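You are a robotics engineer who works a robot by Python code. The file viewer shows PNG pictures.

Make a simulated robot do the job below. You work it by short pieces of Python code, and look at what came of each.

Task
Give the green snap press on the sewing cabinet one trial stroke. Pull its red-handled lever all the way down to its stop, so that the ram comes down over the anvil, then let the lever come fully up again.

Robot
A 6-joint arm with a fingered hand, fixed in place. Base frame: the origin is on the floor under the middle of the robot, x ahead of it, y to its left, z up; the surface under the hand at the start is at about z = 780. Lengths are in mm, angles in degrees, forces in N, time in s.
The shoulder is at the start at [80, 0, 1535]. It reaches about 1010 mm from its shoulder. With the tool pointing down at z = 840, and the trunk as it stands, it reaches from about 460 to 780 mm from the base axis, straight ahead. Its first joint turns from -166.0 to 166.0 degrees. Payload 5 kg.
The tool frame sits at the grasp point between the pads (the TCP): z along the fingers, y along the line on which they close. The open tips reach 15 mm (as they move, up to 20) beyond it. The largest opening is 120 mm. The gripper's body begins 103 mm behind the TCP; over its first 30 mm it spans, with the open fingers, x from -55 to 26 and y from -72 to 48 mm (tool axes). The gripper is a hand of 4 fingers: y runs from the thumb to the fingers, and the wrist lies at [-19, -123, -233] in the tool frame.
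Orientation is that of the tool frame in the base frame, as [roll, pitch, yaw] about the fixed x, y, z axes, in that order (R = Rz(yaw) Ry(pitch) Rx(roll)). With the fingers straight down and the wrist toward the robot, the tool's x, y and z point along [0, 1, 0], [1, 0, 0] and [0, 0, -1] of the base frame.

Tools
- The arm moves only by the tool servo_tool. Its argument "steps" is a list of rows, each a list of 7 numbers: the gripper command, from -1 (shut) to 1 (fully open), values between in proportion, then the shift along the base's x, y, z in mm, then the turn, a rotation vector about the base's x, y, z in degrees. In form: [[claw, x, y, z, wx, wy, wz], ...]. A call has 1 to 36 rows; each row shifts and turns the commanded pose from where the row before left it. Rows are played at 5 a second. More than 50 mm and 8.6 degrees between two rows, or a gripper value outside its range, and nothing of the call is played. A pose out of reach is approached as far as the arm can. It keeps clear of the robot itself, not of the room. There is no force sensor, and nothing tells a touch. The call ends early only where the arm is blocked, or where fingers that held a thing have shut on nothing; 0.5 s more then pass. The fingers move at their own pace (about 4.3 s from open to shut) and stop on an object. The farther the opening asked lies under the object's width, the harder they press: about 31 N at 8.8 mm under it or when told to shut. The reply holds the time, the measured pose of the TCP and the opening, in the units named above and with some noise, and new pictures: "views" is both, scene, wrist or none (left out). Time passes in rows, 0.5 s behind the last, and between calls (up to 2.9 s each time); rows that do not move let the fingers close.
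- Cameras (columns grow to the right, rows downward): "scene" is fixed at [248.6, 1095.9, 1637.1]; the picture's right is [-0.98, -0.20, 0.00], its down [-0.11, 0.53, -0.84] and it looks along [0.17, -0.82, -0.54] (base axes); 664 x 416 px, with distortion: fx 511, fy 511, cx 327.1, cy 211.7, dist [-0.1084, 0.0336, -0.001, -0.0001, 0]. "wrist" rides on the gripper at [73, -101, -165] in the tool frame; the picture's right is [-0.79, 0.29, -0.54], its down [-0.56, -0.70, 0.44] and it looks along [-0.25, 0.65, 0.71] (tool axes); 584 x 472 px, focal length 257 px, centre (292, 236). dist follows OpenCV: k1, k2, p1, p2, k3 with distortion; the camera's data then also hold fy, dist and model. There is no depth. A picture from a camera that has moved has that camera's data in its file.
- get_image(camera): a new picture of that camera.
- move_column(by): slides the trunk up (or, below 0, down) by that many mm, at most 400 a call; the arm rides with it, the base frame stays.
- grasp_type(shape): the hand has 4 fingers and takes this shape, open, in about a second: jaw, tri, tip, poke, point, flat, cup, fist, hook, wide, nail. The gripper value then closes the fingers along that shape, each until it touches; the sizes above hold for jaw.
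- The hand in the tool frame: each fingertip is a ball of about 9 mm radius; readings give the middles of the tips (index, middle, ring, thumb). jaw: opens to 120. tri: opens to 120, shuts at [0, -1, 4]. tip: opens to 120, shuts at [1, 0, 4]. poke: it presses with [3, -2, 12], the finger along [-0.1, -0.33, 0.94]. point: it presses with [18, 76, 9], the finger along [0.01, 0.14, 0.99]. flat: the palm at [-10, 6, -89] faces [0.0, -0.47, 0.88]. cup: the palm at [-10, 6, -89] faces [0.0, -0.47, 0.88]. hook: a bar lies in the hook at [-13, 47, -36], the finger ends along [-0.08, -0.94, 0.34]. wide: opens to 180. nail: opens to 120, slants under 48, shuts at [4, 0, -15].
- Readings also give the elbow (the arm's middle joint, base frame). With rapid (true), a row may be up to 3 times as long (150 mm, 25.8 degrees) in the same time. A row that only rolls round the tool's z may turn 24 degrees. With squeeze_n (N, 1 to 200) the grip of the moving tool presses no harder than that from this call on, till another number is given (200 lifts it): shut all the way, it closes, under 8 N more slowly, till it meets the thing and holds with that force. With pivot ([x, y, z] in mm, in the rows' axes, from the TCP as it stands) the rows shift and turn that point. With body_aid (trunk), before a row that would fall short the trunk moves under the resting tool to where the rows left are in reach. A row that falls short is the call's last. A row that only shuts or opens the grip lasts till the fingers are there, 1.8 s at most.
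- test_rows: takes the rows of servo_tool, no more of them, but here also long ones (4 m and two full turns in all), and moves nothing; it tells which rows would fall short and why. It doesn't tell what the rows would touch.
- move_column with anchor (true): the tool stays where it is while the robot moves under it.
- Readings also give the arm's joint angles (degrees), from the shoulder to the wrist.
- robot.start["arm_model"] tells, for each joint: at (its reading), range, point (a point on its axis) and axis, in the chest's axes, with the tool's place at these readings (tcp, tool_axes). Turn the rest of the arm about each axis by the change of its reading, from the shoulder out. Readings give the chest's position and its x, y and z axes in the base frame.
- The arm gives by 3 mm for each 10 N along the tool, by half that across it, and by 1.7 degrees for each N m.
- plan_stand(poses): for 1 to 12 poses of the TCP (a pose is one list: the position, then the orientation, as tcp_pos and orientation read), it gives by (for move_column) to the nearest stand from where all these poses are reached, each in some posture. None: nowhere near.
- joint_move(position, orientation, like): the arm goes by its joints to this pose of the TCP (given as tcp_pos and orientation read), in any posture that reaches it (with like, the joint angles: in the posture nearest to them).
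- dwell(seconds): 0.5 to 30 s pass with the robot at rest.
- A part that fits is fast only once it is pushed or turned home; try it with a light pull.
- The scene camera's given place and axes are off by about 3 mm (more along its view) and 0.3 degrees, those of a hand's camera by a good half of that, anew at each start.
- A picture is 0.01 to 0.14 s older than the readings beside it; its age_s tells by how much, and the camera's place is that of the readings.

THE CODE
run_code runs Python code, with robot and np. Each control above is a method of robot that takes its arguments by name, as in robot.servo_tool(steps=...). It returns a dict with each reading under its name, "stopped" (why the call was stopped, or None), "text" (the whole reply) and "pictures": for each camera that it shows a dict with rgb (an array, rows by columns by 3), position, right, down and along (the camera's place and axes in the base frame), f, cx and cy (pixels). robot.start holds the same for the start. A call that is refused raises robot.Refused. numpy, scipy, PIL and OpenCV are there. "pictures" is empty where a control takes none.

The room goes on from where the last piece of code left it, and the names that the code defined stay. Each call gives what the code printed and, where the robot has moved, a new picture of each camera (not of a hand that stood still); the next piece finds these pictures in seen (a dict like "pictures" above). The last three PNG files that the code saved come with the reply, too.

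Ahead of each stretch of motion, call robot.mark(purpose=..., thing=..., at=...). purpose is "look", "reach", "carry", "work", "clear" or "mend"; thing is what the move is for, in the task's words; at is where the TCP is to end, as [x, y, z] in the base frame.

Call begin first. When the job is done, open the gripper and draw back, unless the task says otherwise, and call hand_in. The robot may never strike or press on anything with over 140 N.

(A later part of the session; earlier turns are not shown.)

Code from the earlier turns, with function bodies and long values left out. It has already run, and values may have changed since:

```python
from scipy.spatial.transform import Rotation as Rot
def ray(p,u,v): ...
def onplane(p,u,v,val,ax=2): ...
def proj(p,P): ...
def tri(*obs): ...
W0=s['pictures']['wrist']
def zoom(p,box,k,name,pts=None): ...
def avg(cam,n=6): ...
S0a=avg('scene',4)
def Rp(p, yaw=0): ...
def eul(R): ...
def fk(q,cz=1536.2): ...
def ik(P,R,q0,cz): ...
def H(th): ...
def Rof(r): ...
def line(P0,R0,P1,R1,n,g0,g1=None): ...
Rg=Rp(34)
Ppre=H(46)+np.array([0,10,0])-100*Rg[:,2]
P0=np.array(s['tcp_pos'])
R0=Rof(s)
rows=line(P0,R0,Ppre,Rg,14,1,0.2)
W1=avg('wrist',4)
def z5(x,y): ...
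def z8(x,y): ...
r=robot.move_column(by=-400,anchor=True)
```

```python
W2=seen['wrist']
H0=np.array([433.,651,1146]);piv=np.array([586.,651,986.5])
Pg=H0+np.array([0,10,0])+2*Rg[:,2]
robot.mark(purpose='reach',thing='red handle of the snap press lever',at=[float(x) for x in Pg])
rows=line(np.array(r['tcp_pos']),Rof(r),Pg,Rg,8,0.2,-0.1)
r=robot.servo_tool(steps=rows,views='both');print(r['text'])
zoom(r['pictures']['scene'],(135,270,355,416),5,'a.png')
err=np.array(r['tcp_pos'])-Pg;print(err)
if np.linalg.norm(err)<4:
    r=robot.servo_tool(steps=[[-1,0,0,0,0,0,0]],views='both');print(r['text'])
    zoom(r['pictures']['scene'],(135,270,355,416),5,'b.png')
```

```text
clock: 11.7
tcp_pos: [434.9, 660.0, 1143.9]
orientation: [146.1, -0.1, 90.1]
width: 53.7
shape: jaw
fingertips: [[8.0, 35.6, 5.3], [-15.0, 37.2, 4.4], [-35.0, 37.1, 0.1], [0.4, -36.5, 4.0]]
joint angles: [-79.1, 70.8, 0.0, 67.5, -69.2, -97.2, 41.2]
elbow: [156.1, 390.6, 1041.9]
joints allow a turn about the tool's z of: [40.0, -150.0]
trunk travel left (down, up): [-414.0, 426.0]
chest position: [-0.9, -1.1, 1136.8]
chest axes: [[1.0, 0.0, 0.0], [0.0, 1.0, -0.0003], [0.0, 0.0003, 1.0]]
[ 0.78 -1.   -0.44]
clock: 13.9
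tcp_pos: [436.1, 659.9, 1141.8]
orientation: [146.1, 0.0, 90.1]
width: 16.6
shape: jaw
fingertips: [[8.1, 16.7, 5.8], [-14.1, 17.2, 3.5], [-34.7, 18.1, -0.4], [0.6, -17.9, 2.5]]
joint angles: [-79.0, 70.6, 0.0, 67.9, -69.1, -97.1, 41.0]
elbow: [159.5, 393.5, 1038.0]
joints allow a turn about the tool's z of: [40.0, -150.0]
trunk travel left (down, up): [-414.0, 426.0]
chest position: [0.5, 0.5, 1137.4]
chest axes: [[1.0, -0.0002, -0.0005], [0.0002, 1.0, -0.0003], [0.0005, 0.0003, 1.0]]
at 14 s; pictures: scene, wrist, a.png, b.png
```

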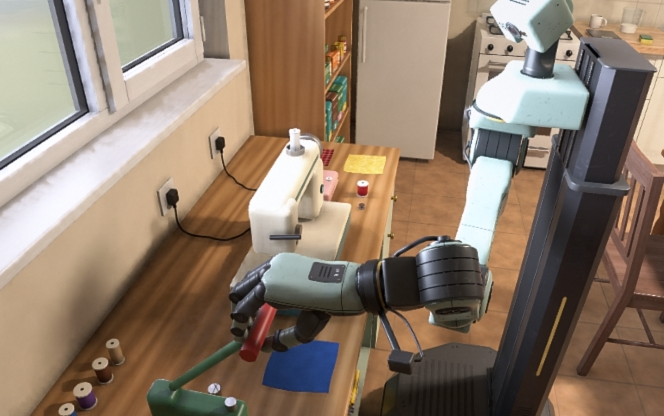

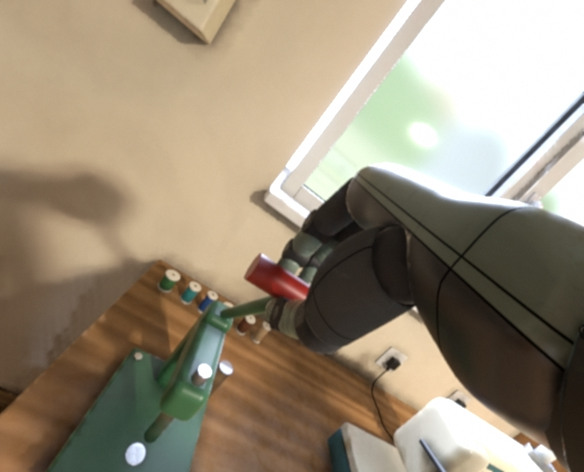

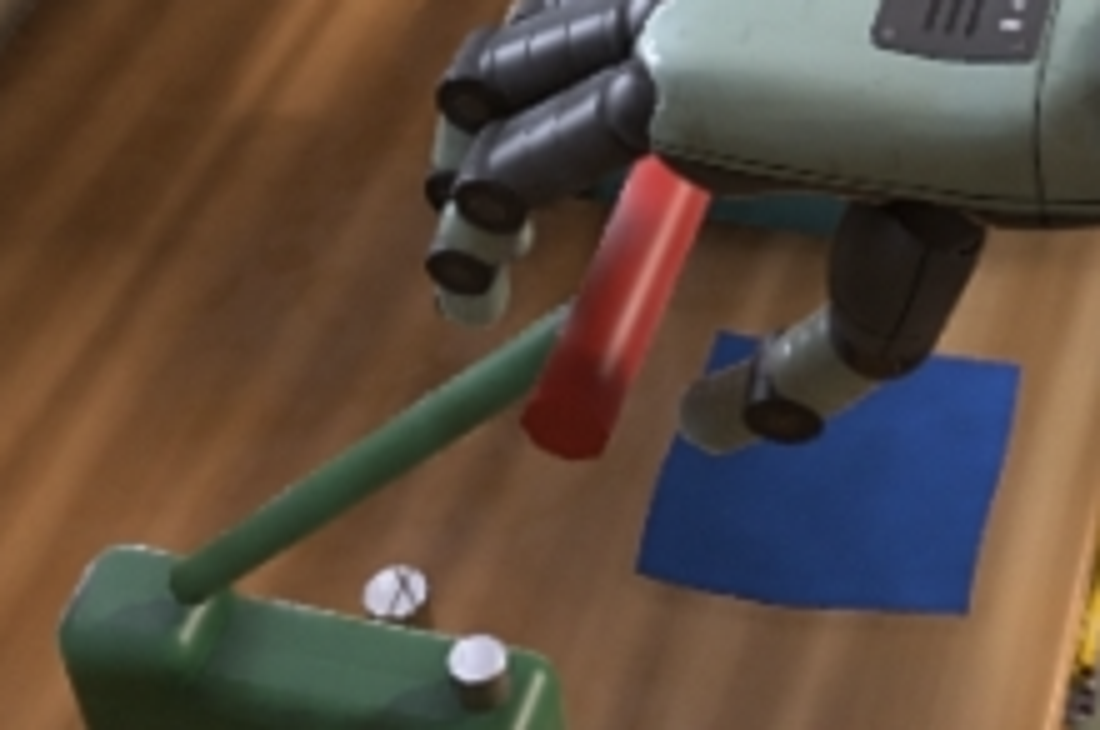

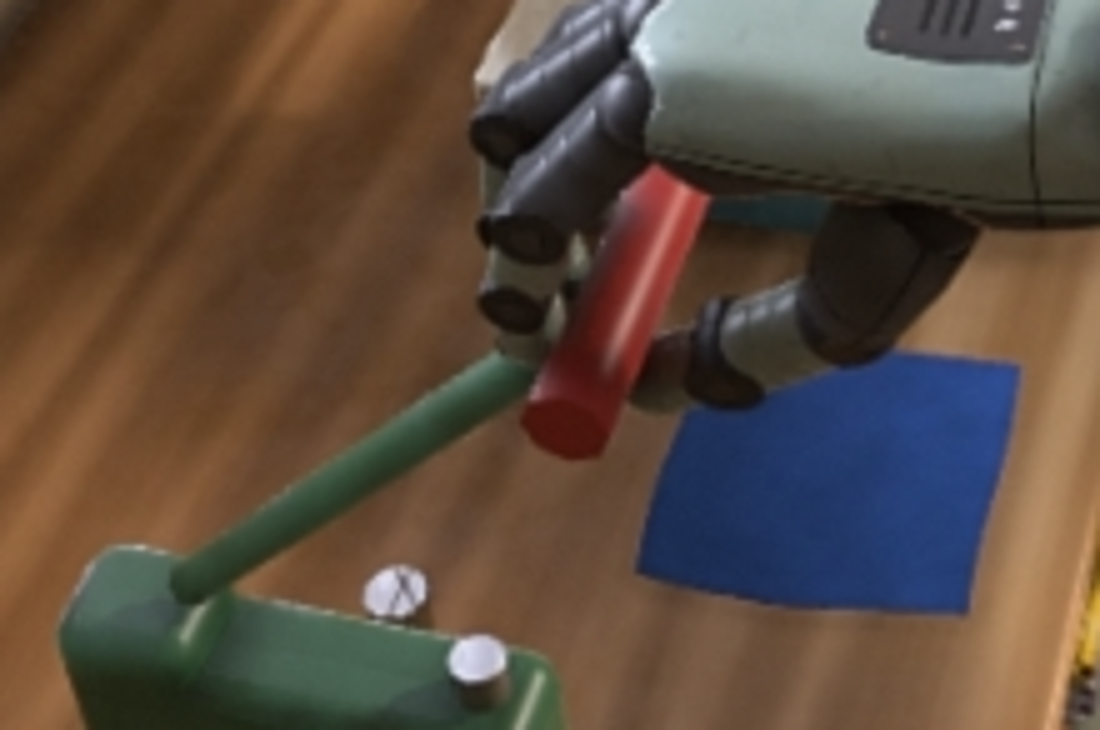

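```python
W3=seen['wrist'];r3=r
Pc0=np.array([434.7,660.2,1144.0])
def Ra(a): return Rot.from_euler('y',-a,degrees=True).as_matrix()
def Pa(a): return piv+Ra(a)@(Pc0-piv)
def arc(a0,a1,n,g=-1,ease=0.6):
    t=np.linspace(0,1,n+1);u=ease*(0.5-0.5*np.cos(np.pi*t))+(1-ease)*t;A=a0+(a1-a0)*u
    return [[g,*map(float,Pa(A[i+1])-Pa(A[i])),0,float(-(A[i+1]-A[i])),0] for i in range(n)]
def rep(r,a):
    Rc=Ra(a)@Rg;e=np.array(r['tcp_pos'])-Pa(a)
    print('a',a,'stopped',r['stopped'],'tcp',r['tcp_pos'],'err tool',Rc.T@e,'rot err',Rot.from_matrix(Rof(r)@Rc.T).as_rotvec(degrees=True),'w',r['width'],r['fingertips'],r['joint angles'])
print(Pa(26),Pa(46));print(robot.test_rows(steps=arc(0,58,20))['text'])
robot.mark(purpose='work',thing='red-handled lever of the snap press',at=[float(x) for x in Pa(26)])
r=robot.servo_tool(steps=arc(0,26,10),views='both');a=26;rep(r,a)
W4=r['pictures']['wrist'];S4=r['pictures']['scene']
zoom(S4,(135,290,375,416),5,'a.png');zoom(W4,(110,240,330,472),5,'b.png');zoom(W3,(110,240,330,472),5,'c.png')
```

```text
[ 380.97  660.2  1061.73] [367.6  660.2  987.07]
every row is in reach
fingertips at the last pose, as now bent (base frame): [[376.0, 668.0, 958.0], [375.0, 646.0, 958.0], [371.0, 625.0, 959.0], [375.0, 660.0, 923.0]]
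a 26 stopped None tcp [382.8, 660.0, 1062.1] err tool [-0.2   1.23  1.4 ] rot err [-0.   0.3  0.4] w 15.7 [[8.1, 16.7, 5.8], [-13.8, 17.1, 5.0], [-34.8, 19.5, 0.1], [0.1, -17.6, 2.9]] [-86.4, 50.7, 0.0, 74.4, -93.3, -82.9, 55.3]
at 16 s; pictures: scene, wrist, a.png, b.png, c.png
```

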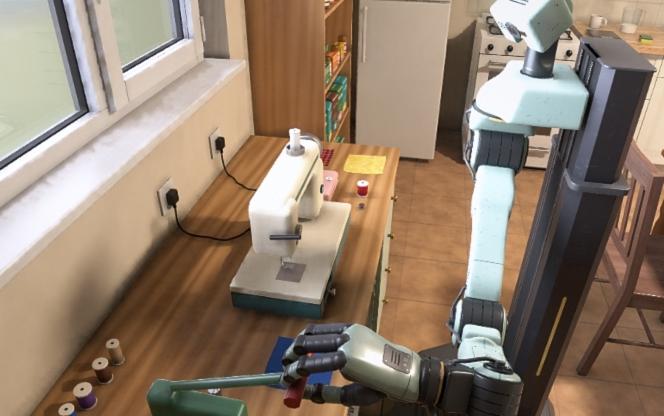

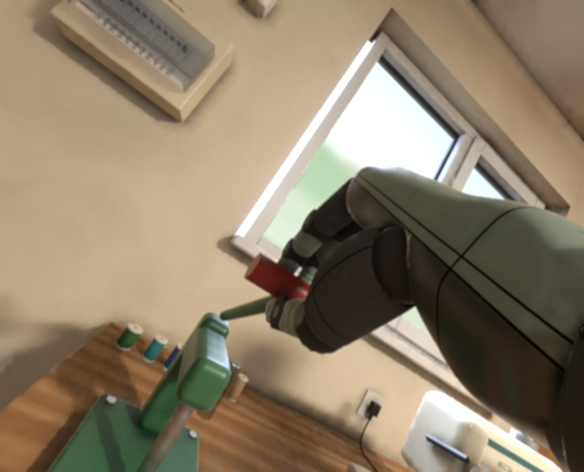

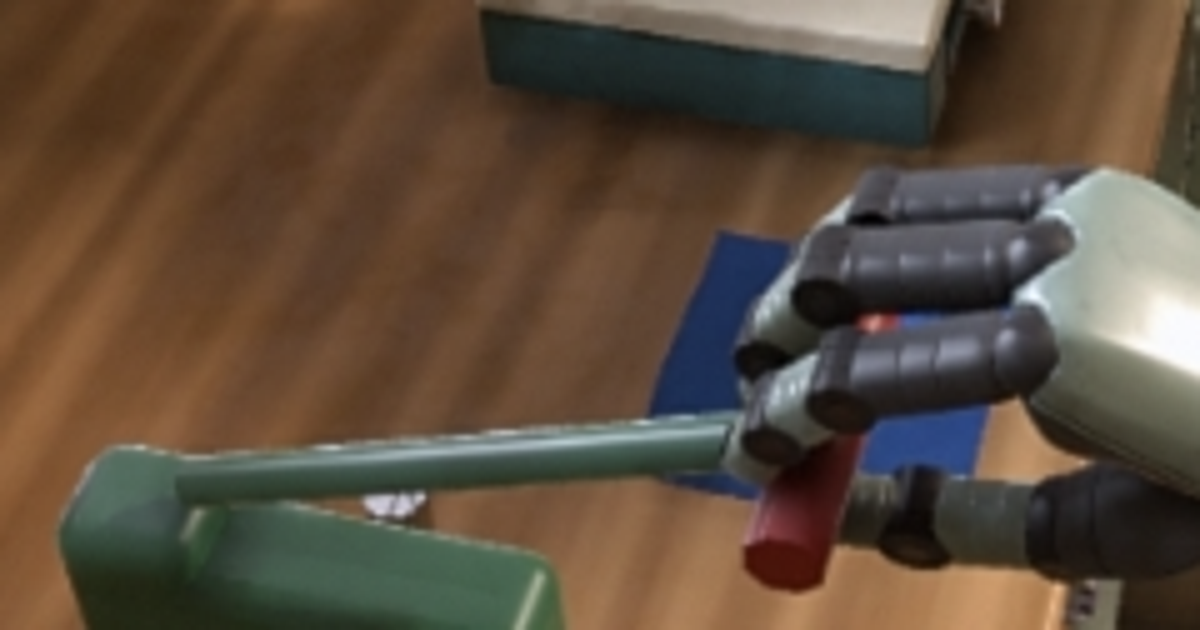

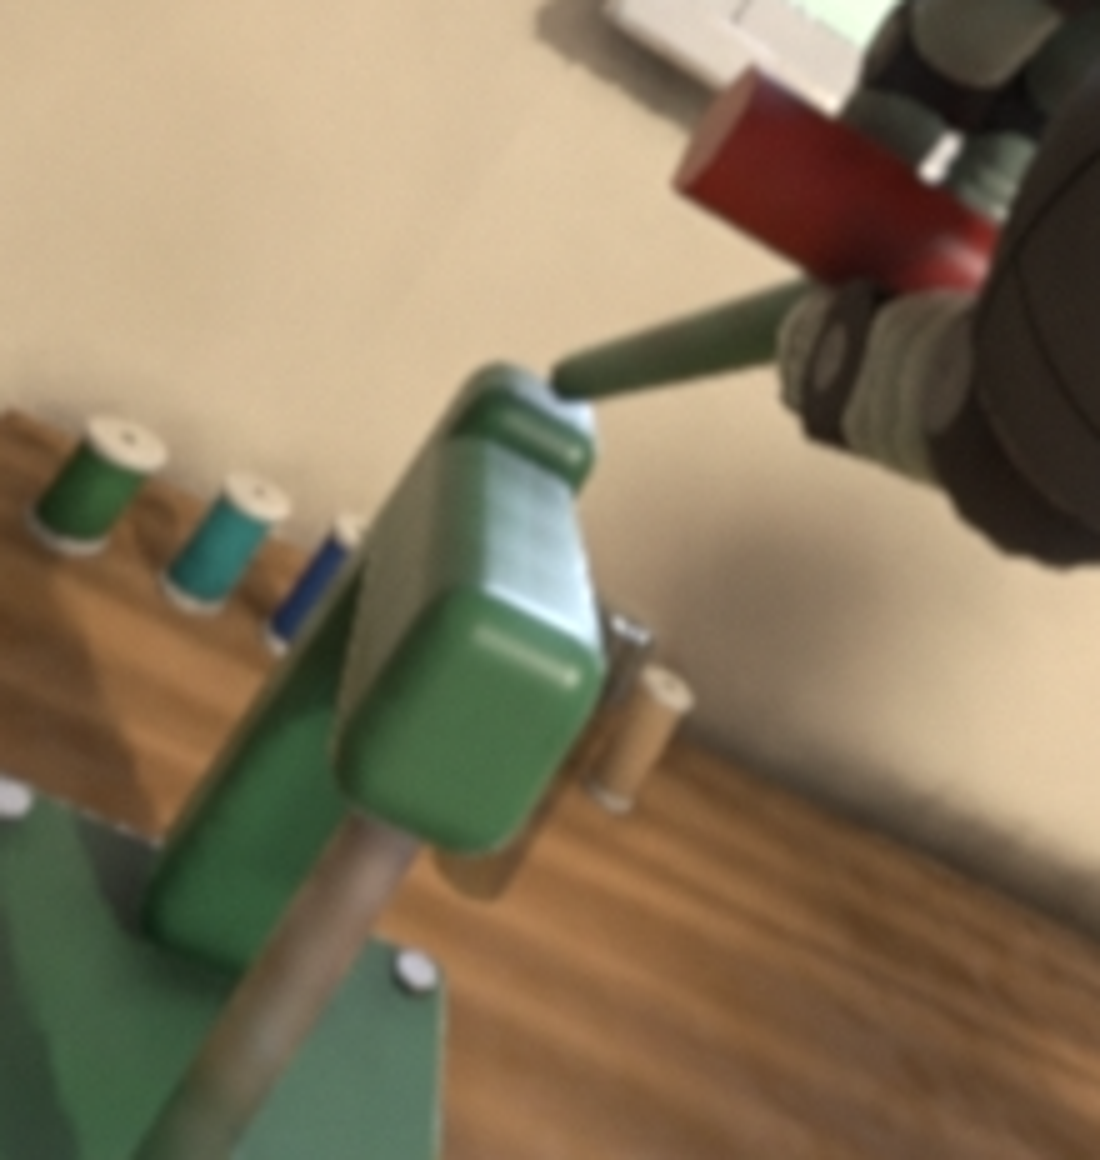

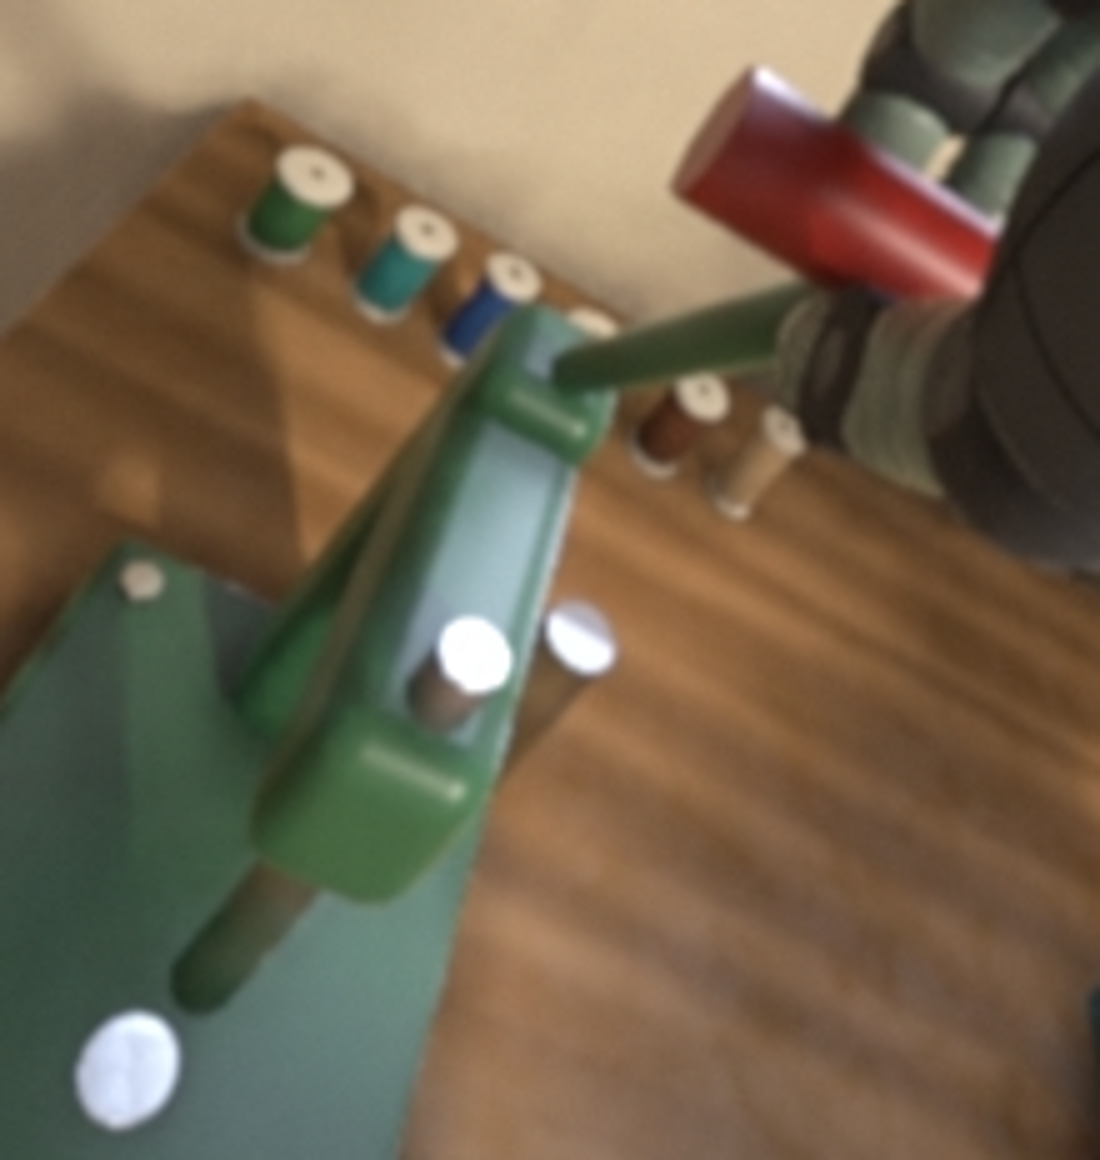

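```python
def zz(x,y): return (110+x/5-.5,240+y/5-.5)
print('ram bottom at rest',onplane(W3,*zz(200,980),651,1),onplane(W3,*zz(200,980),492,0),'anvil',onplane(W3,*zz(128,1069),651,1),onplane(W3,*zz(128,1069),492,0))
print('ram top',onplane(W3,*zz(475,654),651,1),'head top',onplane(W3,*zz(442,697),492,0),onplane(S0a,*z8(772,942),651,1))
print('edge of view',onplane(W4,*zz(185,1158),651,1),onplane(W4,*zz(185,1158),492,0))
c=onplane(S4,135+783/5-.5,290+562/5-.5,695.6,1);print(c,np.degrees(np.arctan2(c[2]-piv[2],piv[0]-c[0])),np.hypot(c[2]-piv[2],piv[0]-c[0]))
```

```text
ram bottom at rest [495.55 651.   841.2 ] [492.   652.22 846.93] anvil [494.25 651.   803.33] [492.   651.77 807.33]
ram top [493.59 651.   974.79] head top [492.   651.01 961.17] [492.48 651.   963.32]
edge of view [485.25 651.   841.02] [492.   649.18 836.08]
[ 379.94  695.6  1068.64] 21.73197830161178 221.83002177905303
at 16 s; pictures: none, as the robot has not moved
```

```python
def give(r,a):
    Rc=Ra(a)@Rg;e=Rc.T@(np.array(r['tcp_pos'])-Pa(a));f=np.array(r['fingertips'])
    return e[1],f[:3,1].mean()-17.5
log={}
for a1 in (30.5,35,39,43):
    robot.mark(purpose='work',thing='red-handled lever of the snap press',at=[float(x) for x in Pa(a1)])
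    r=robot.servo_tool(steps=arc(a,a1,2),views='both');a=a1;rep(r,a);log[a]=r
    g=give(r,a);print(g)
    if r['stopped'] or g[0]+g[1]>3.8: break
zoom(r['pictures']['scene'],(135,290,375,416),5,'a.png');zoom(r['pictures']['wrist'],(110,240,330,472),5,'b.png')
```

```text
a 30.5 stopped None tcp [379.7, 659.8, 1046.8] err tool [-0.4   2.97  3.02] rot err [-0.1  0.4  0.4] w 15.8 [[8.1, 16.7, 5.8], [-14.0, 18.1, 4.4], [-36.2, 19.4, -0.5], [0.1, -17.6, 2.9]] [-87.0, 48.1, 0.0, 73.0, -97.9, -81.3, 59.7]
(np.float64(2.971955805680452), np.float64(0.5666666666666664))
a 35 stopped None tcp [374.6, 660.3, 1030.0] err tool [0.1  2.21 2.23] rot err [-0.2  0.1  0.5] w 15.7 [[8.1, 16.7, 5.8], [-14.0, 18.1, 4.4], [-36.2, 19.4, -0.5], [0.1, -17.6, 2.9]] [-87.2, 45.6, 0.0, 71.2, -102.8, -79.9, 64.6]
(np.float64(2.2122664496869815), np.float64(0.5666666666666664))
a 39 stopped None tcp [372.8, 660.2, 1015.6] err tool [0.   2.86 2.79] rot err [-0.2  0.3  0.6] w 15.6 [[8.1, 16.7, 5.8], [-14.0, 18.1, 4.4], [-36.2, 19.1, 0.5], [0.1, -17.6, 2.9]] [-87.1, 44.1, 0.0, 68.5, -107.3, -79.6, 69.4]
(np.float64(2.8553233825720574), np.float64(0.466666666666665))
a 43 stopped None tcp [371.1, 661.3, 1000.7] err tool [1.1  2.85 2.59] rot err [-0.2  0.3  0.4] w 15.5 [[8.1, 16.7, 5.8], [-13.7, 18.0, 5.2], [-35.9, 19.2, 0.3], [0.1, -17.6, 2.9]] [-86.9, 42.8, 0.0, 65.3, -111.8, -79.6, 74.4]
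(np.float64(2.854575772389007), np.float64(0.46666666666666856))
at 19 s; pictures: scene, wrist, a.png, b.png
```

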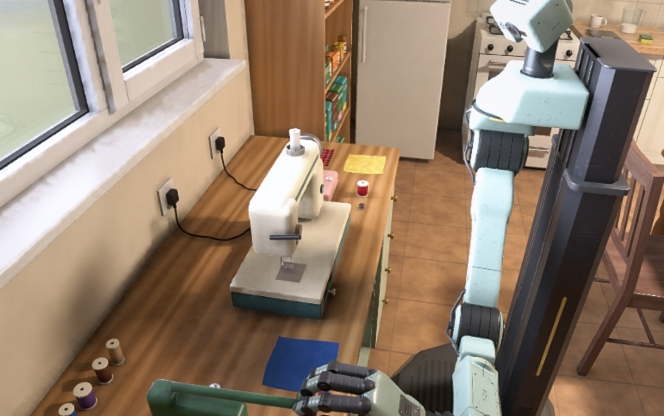

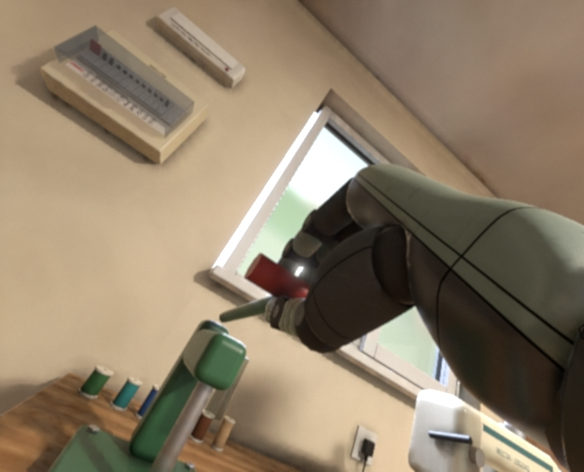

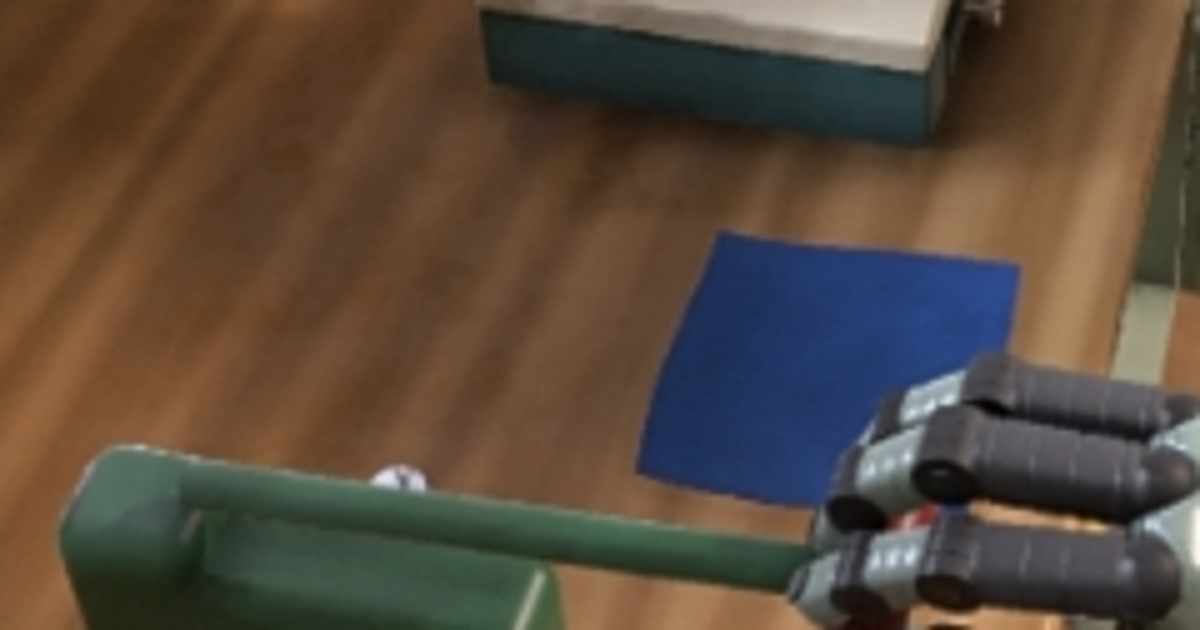

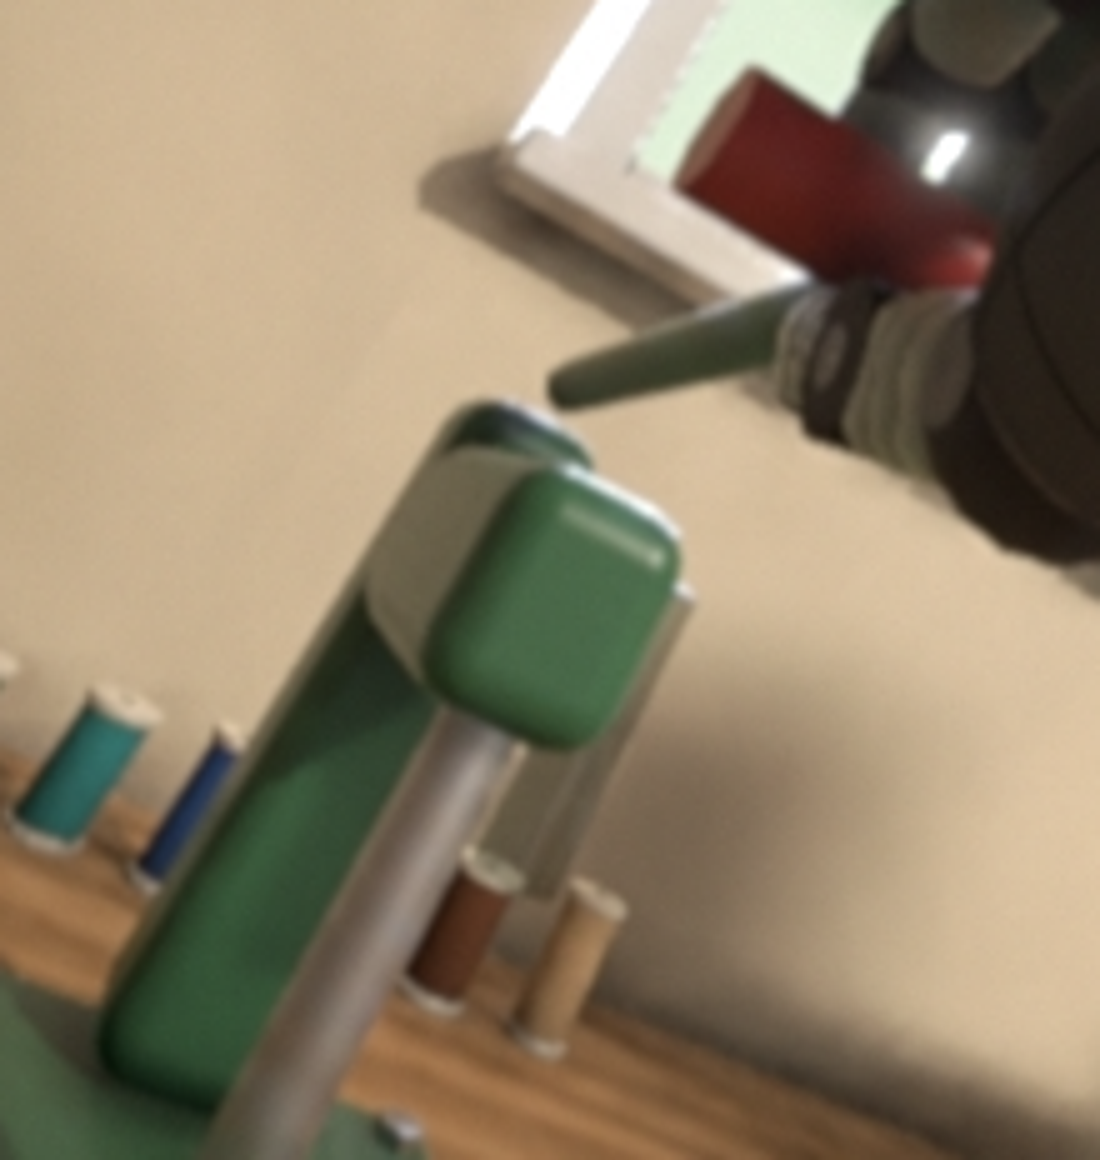

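```python
for a1 in (46,49,52,55):
    robot.mark(purpose='work',thing='red-handled lever of the snap press',at=[float(x) for x in Pa(a1)])
    r=robot.servo_tool(steps=arc(a,a1,2),views='both');a=a1;rep(r,a);log[a]=r
    g=give(r,a);print(g)
    if r['stopped'] or g[0]+g[1]>5.2: break
zoom(r['pictures']['scene'],(135,290,375,416),5,'a.png');zoom(r['pictures']['wrist'],(110,240,330,472),5,'b.png')
```

```text
a 46 stopped None tcp [369.3, 660.2, 994.4] err tool [0.   7.51 0.4 ] rot err [0.1 0.1 0.5] w 16.3 [[7.9, 19.9, 5.0], [-14.5, 20.5, 6.4], [-36.2, 22.3, 1.1], [-0.1, -13.8, 2.4]] [-86.5, 42.3, 0.0, 62.9, -115.3, -79.7, 78.1]
(np.float64(7.510923579307793), np.float64(3.400000000000002))
at 20 s; pictures: scene, wrist, a.png, b.png
```

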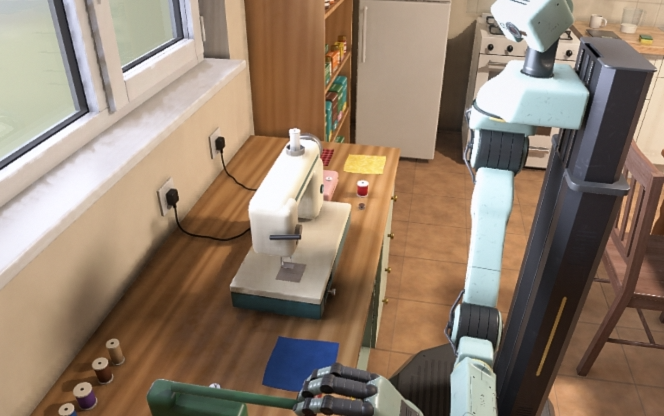

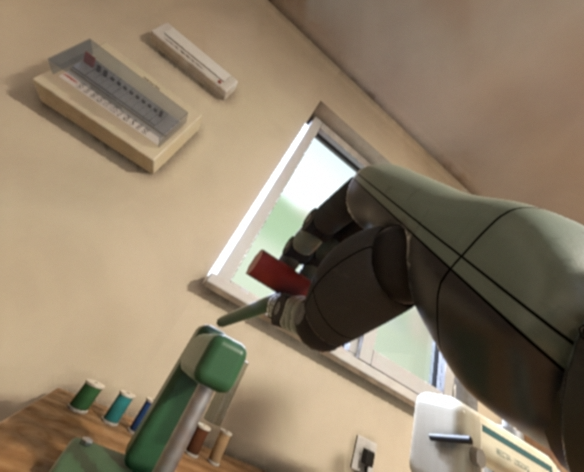

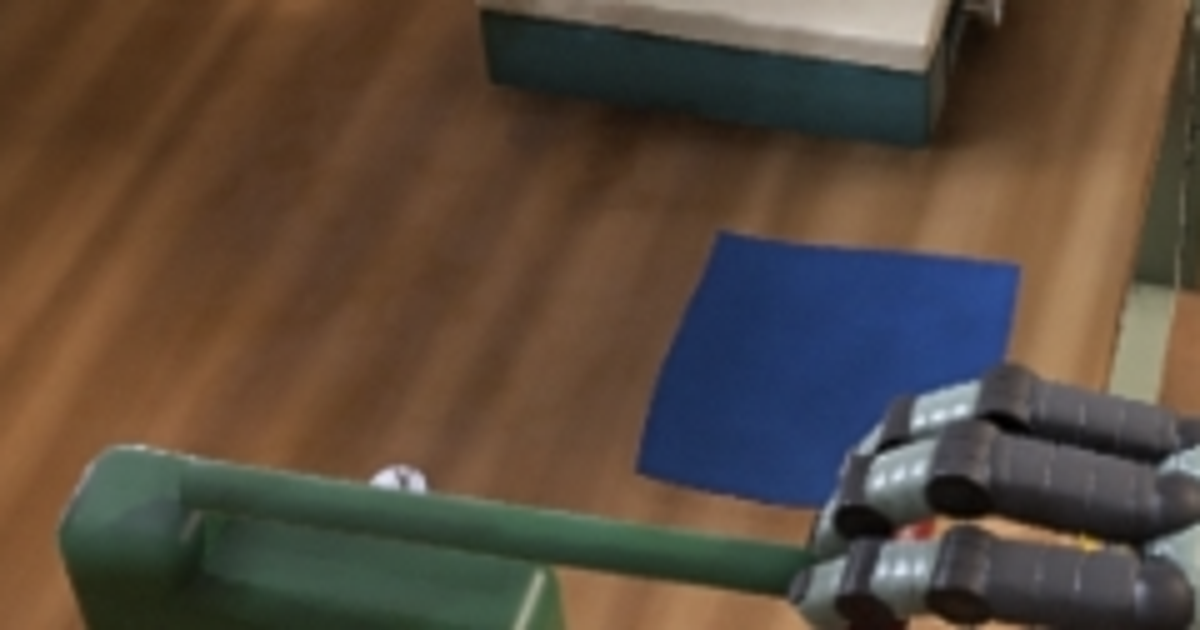

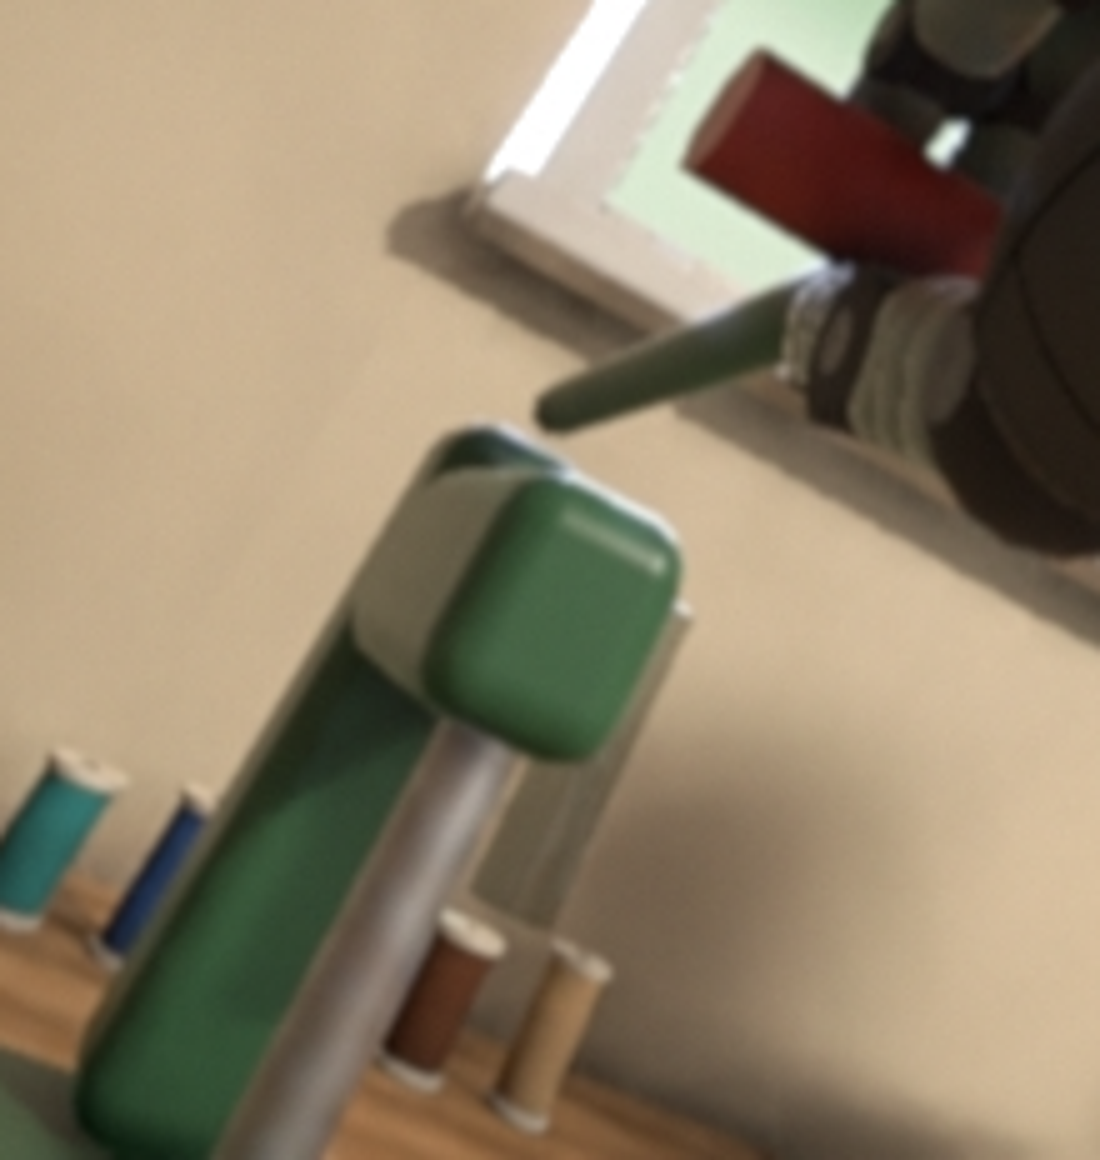

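```python
from scipy.ndimage import map_coordinates
def rodz(p,xs=np.arange(405,445,2.)):
    im=p['rgb'].astype(float);lum=im[...,0]
    out=[]
    for x in xs:
        zs=np.arange(972,1026,0.1);uv=proj(p,np.c_[np.full_like(zs,x),np.full_like(zs,651),zs])
        R_=map_coordinates(im[...,0],[uv[:,1],uv[:,0]],order=1,mode='nearest');G_=map_coordinates(im[...,1],[uv[:,1],uv[:,0]],order=1,mode='nearest')
        m=np.where(G_-R_>0)[0];out.append((zs[m[0]]+zs[m[-1]])/2)
    z=np.mean(out);return z,np.degrees(np.arctan2(z-piv[2],piv[0]-xs.mean()))
for k in (39,43,46): print(k,rodz(log[k]['pictures']['scene']))
S5=avg('scene',3);print(rodz(S5),rodz(seen['scene']))
```

```text
39 (np.float64(1012.7025000000092), np.float64(9.18767031620875))
43 (np.float64(1001.1750000000068), np.float64(5.176092217965662))
46 (np.float64(1000.0250000000063), np.float64(4.772422540893464))
(np.float64(1000.0325000000064), np.float64(4.775056752146026)) (np.float64(1000.0250000000063), np.float64(4.772422540893464))
at 20 s; pictures: none, as the robot has not moved
```

```python
a1=47.2
robot.mark(purpose='work',thing='red-handled lever of the snap press',at=[float(x) for x in Pa(a1)])
r=robot.servo_tool(steps=arc(a,a1,2),views='both');a=a1;rep(r,a);log[a]=r
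print(give(r,a),rodz(r['pictures']['scene']))
zoom(r['pictures']['wrist'],(110,240,330,472),5,'b.png')
```

```text
a 47.2 stopped None tcp [370.5, 659.3, 993.5] err tool [-0.9  11.31  1.15] rot err [ 0.1 -0.1  0.5] w 16.6 [[8.6, 22.3, 6.1], [-13.5, 21.0, 5.3], [-36.4, 24.0, 1.2], [0.7, -12.2, 0.3]] [-86.3, 42.1, 0.0, 61.8, -116.9, -79.9, 79.6]
(np.float64(11.309653381850854), np.float64(4.933333333333334)) (np.float64(1000.0650000000063), np.float64(4.786471433625863))
at 21 s; pictures: scene, wrist, b.png
```

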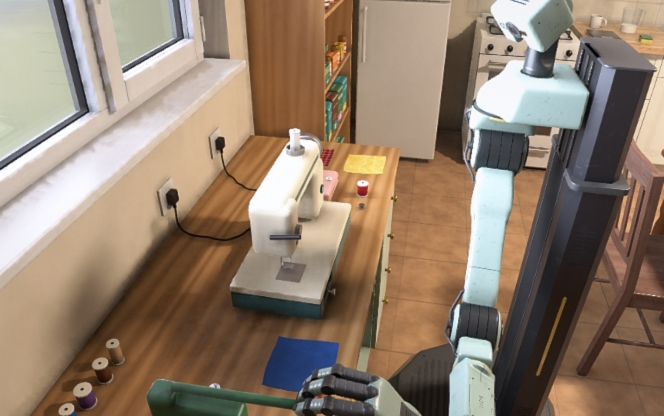

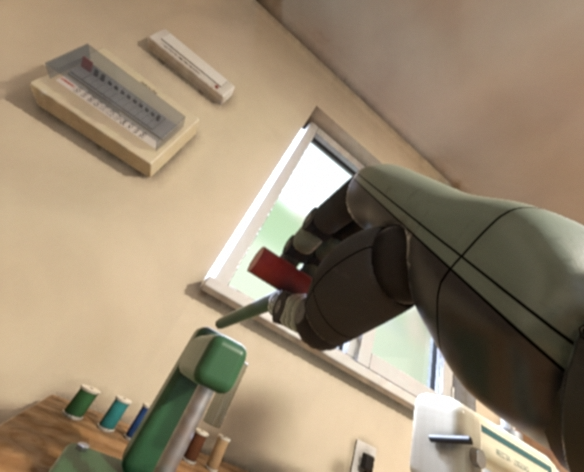

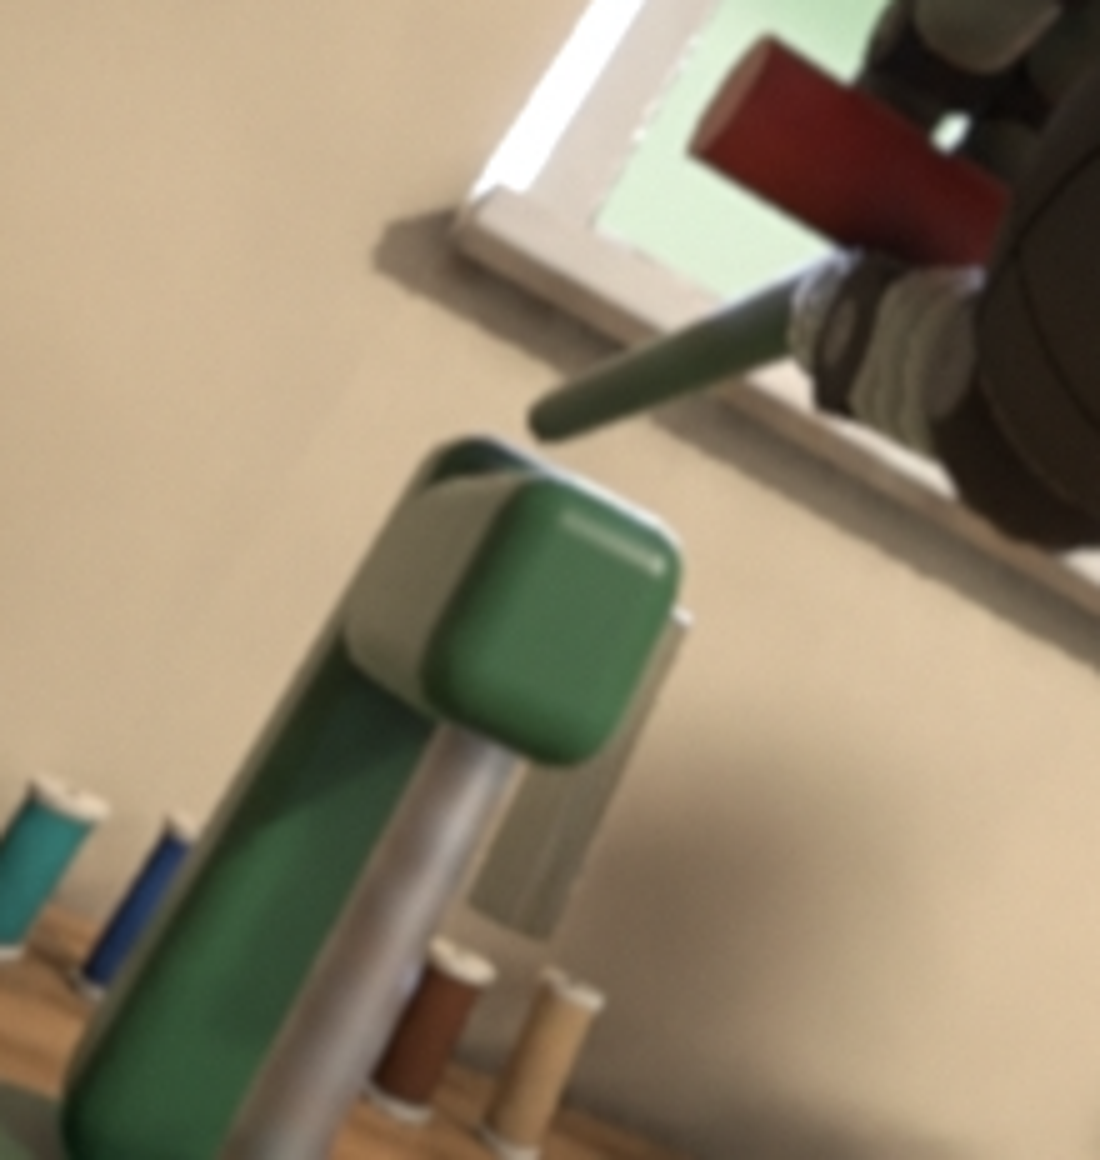

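```python
robot.mark(purpose='work',thing='red-handled lever of the snap press',at=[float(x) for x in Pa(0)])
r=robot.servo_tool(steps=arc(a,0,14),views='both');a=0;rep(r,a)
zoom(r['pictures']['scene'],(135,270,355,416),5,'a.png');zoom(r['pictures']['wrist'],(110,240,330,472),5,'b.png')
```

```text
a 0 stopped None tcp [433.1, 659.4, 1139.8] err tool [-0.8  -3.68  2.59] rot err [-0.3  0.6  0.5] w 16.0 [[7.3, 18.2, 5.1], [-15.2, 18.5, 4.3], [-36.7, 20.4, -0.1], [0.0, -13.9, 1.9]] [-79.1, 70.4, 0.0, 68.3, -68.8, -97.4, 40.6]
at 24 s; pictures: scene, wrist, a.png, b.png
```

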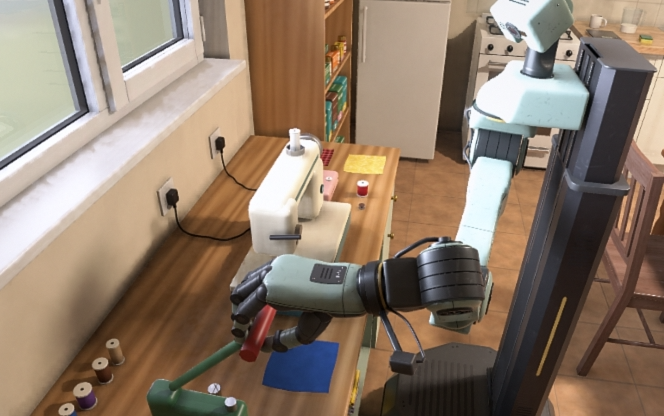

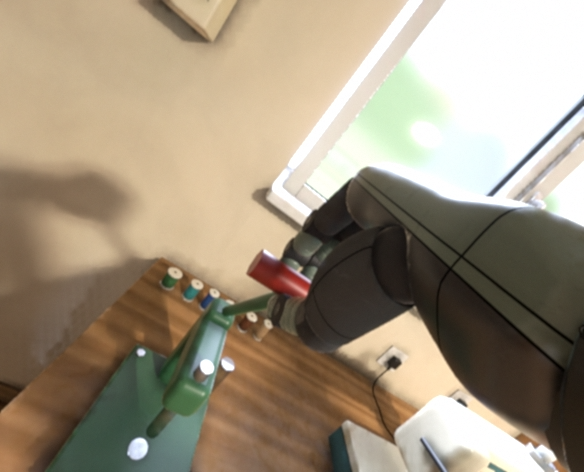

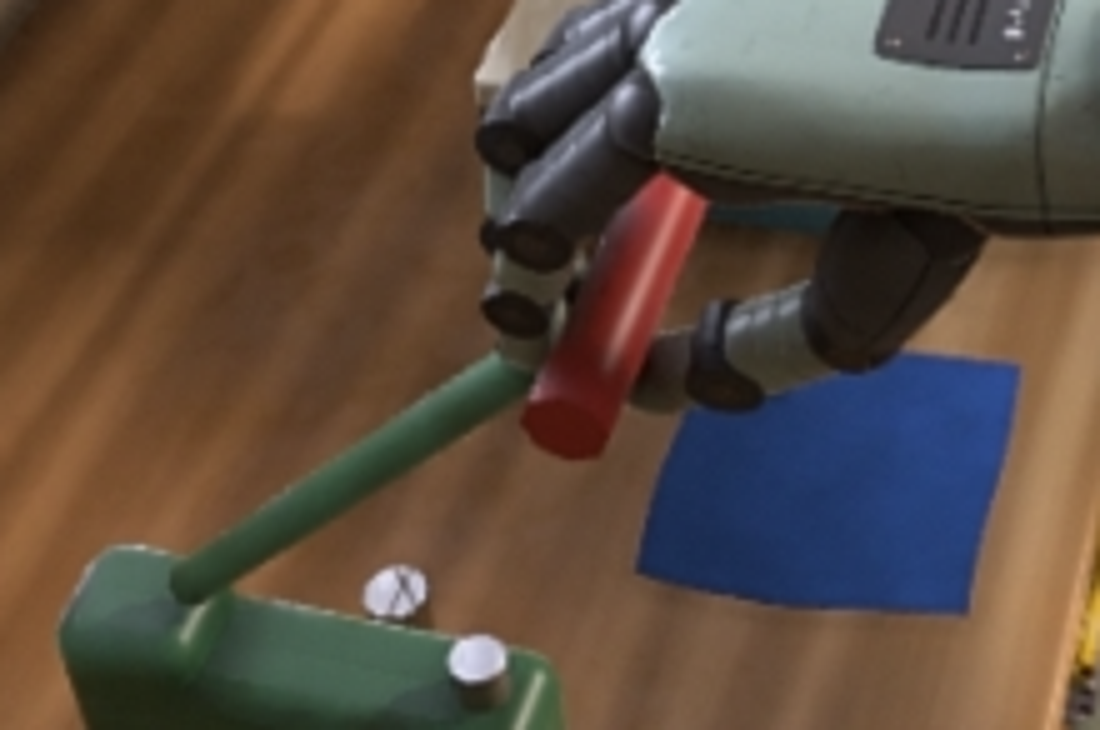

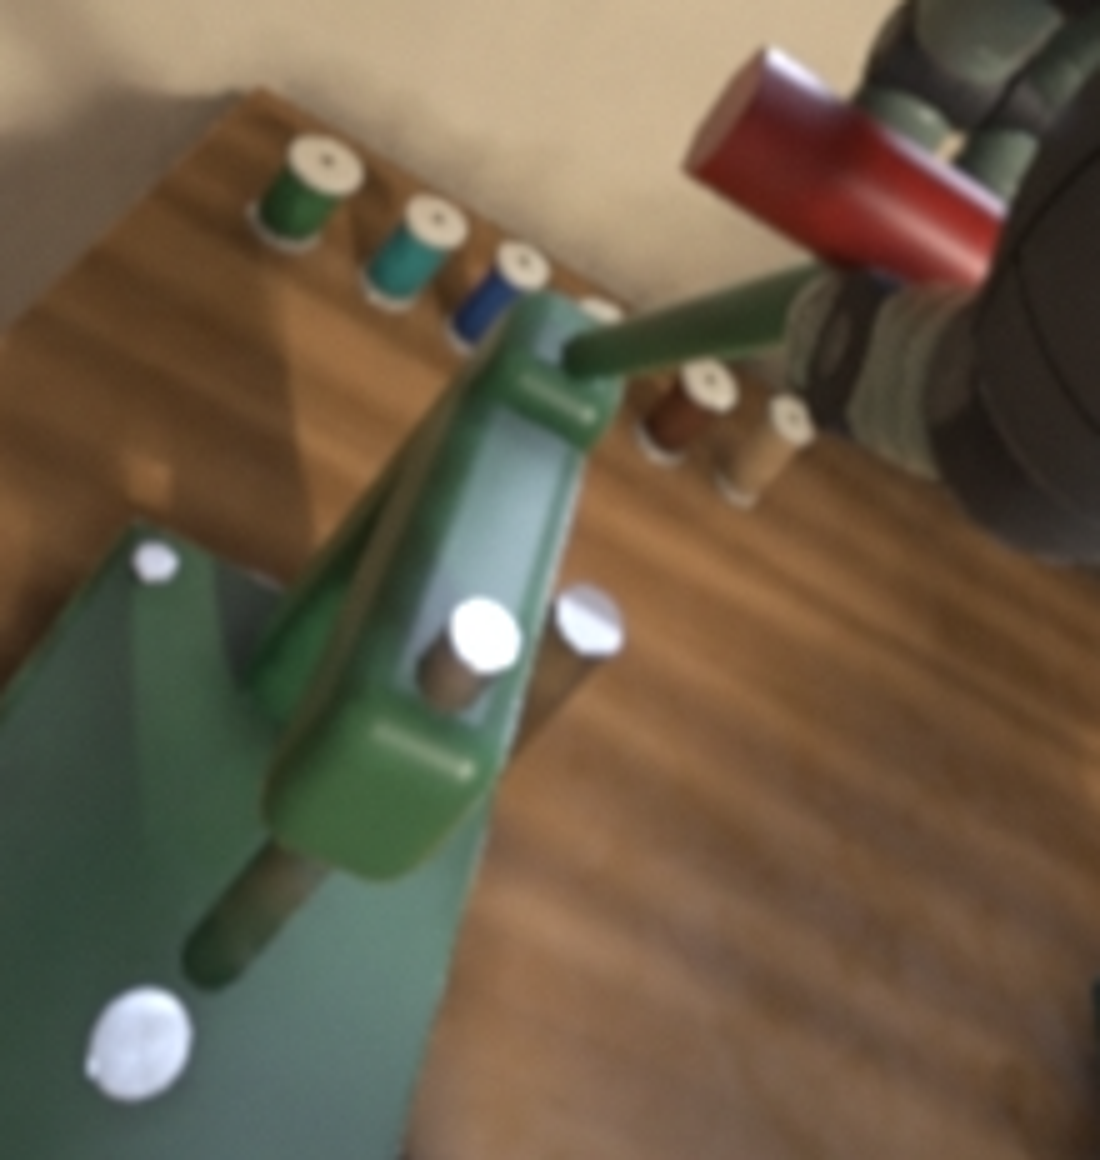

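```python
Pend=Pc0-130*Rg[:,2]
rows=line(Pc0,Rg,Pend,Rg,9,0.2,1)
print(robot.test_rows(steps=rows)['text'])
robot.mark(purpose='clear',thing='red handle of the snap press lever',at=[float(x) for x in Pend])
r=robot.servo_tool(steps=[[-0.2,0,0,0,0,0,0]]+rows,views='both');print(r['text'])
S9=avg('scene',4)
zoom(S9,(135,290,295,416),8,'a.png');zoom(S0a,(135,290,295,416),8,'b.png')
def redc(p):
    im=p['rgb'][295:368,235:282].astype(float);m=(im[...,0]>2.3*im[...,1])&(im[...,0]>50);v,u=np.nonzero(m);return u.min(),u.max(),v.min(),v.max()
print(redc(S0a),redc(S9))
```

```text
every row is in reach
fingertips at the last pose, as now bent (base frame): [[379.0, 667.0, 1257.0], [380.0, 645.0, 1257.0], [379.0, 624.0, 1263.0], [350.0, 660.0, 1242.0]]
clock: 27.8
tcp_pos: [361.4, 659.8, 1252.1]
orientation: [146.6, -0.1, 90.2]
width: 99.7
shape: jaw
fingertips: [[7.4, 57.7, 5.1], [-13.4, 58.9, 5.1], [-35.9, 58.7, -0.6], [0.5, -60.4, 3.1]]
joint angles: [-85.5, 83.1, 0.0, 60.7, -74.5, -102.9, 37.3]
elbow: [114.1, 409.2, 1124.9]
joints allow a turn about the tool's z of: [30.0, -100.0]
trunk travel left (down, up): [-414.0, 426.0]
chest position: [-0.3, 0.2, 1137.9]
chest axes: [[1.0, 0.0, 0.0], [0.0, 1.0, -0.0002], [0.0, 0.0002, 1.0]]
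(np.int64(5), np.int64(40), np.int64(7), np.int64(66)) (np.int64(4), np.int64(40), np.int64(7), np.int64(66))
at 28 s; pictures: scene, wrist, a.png, b.png
```

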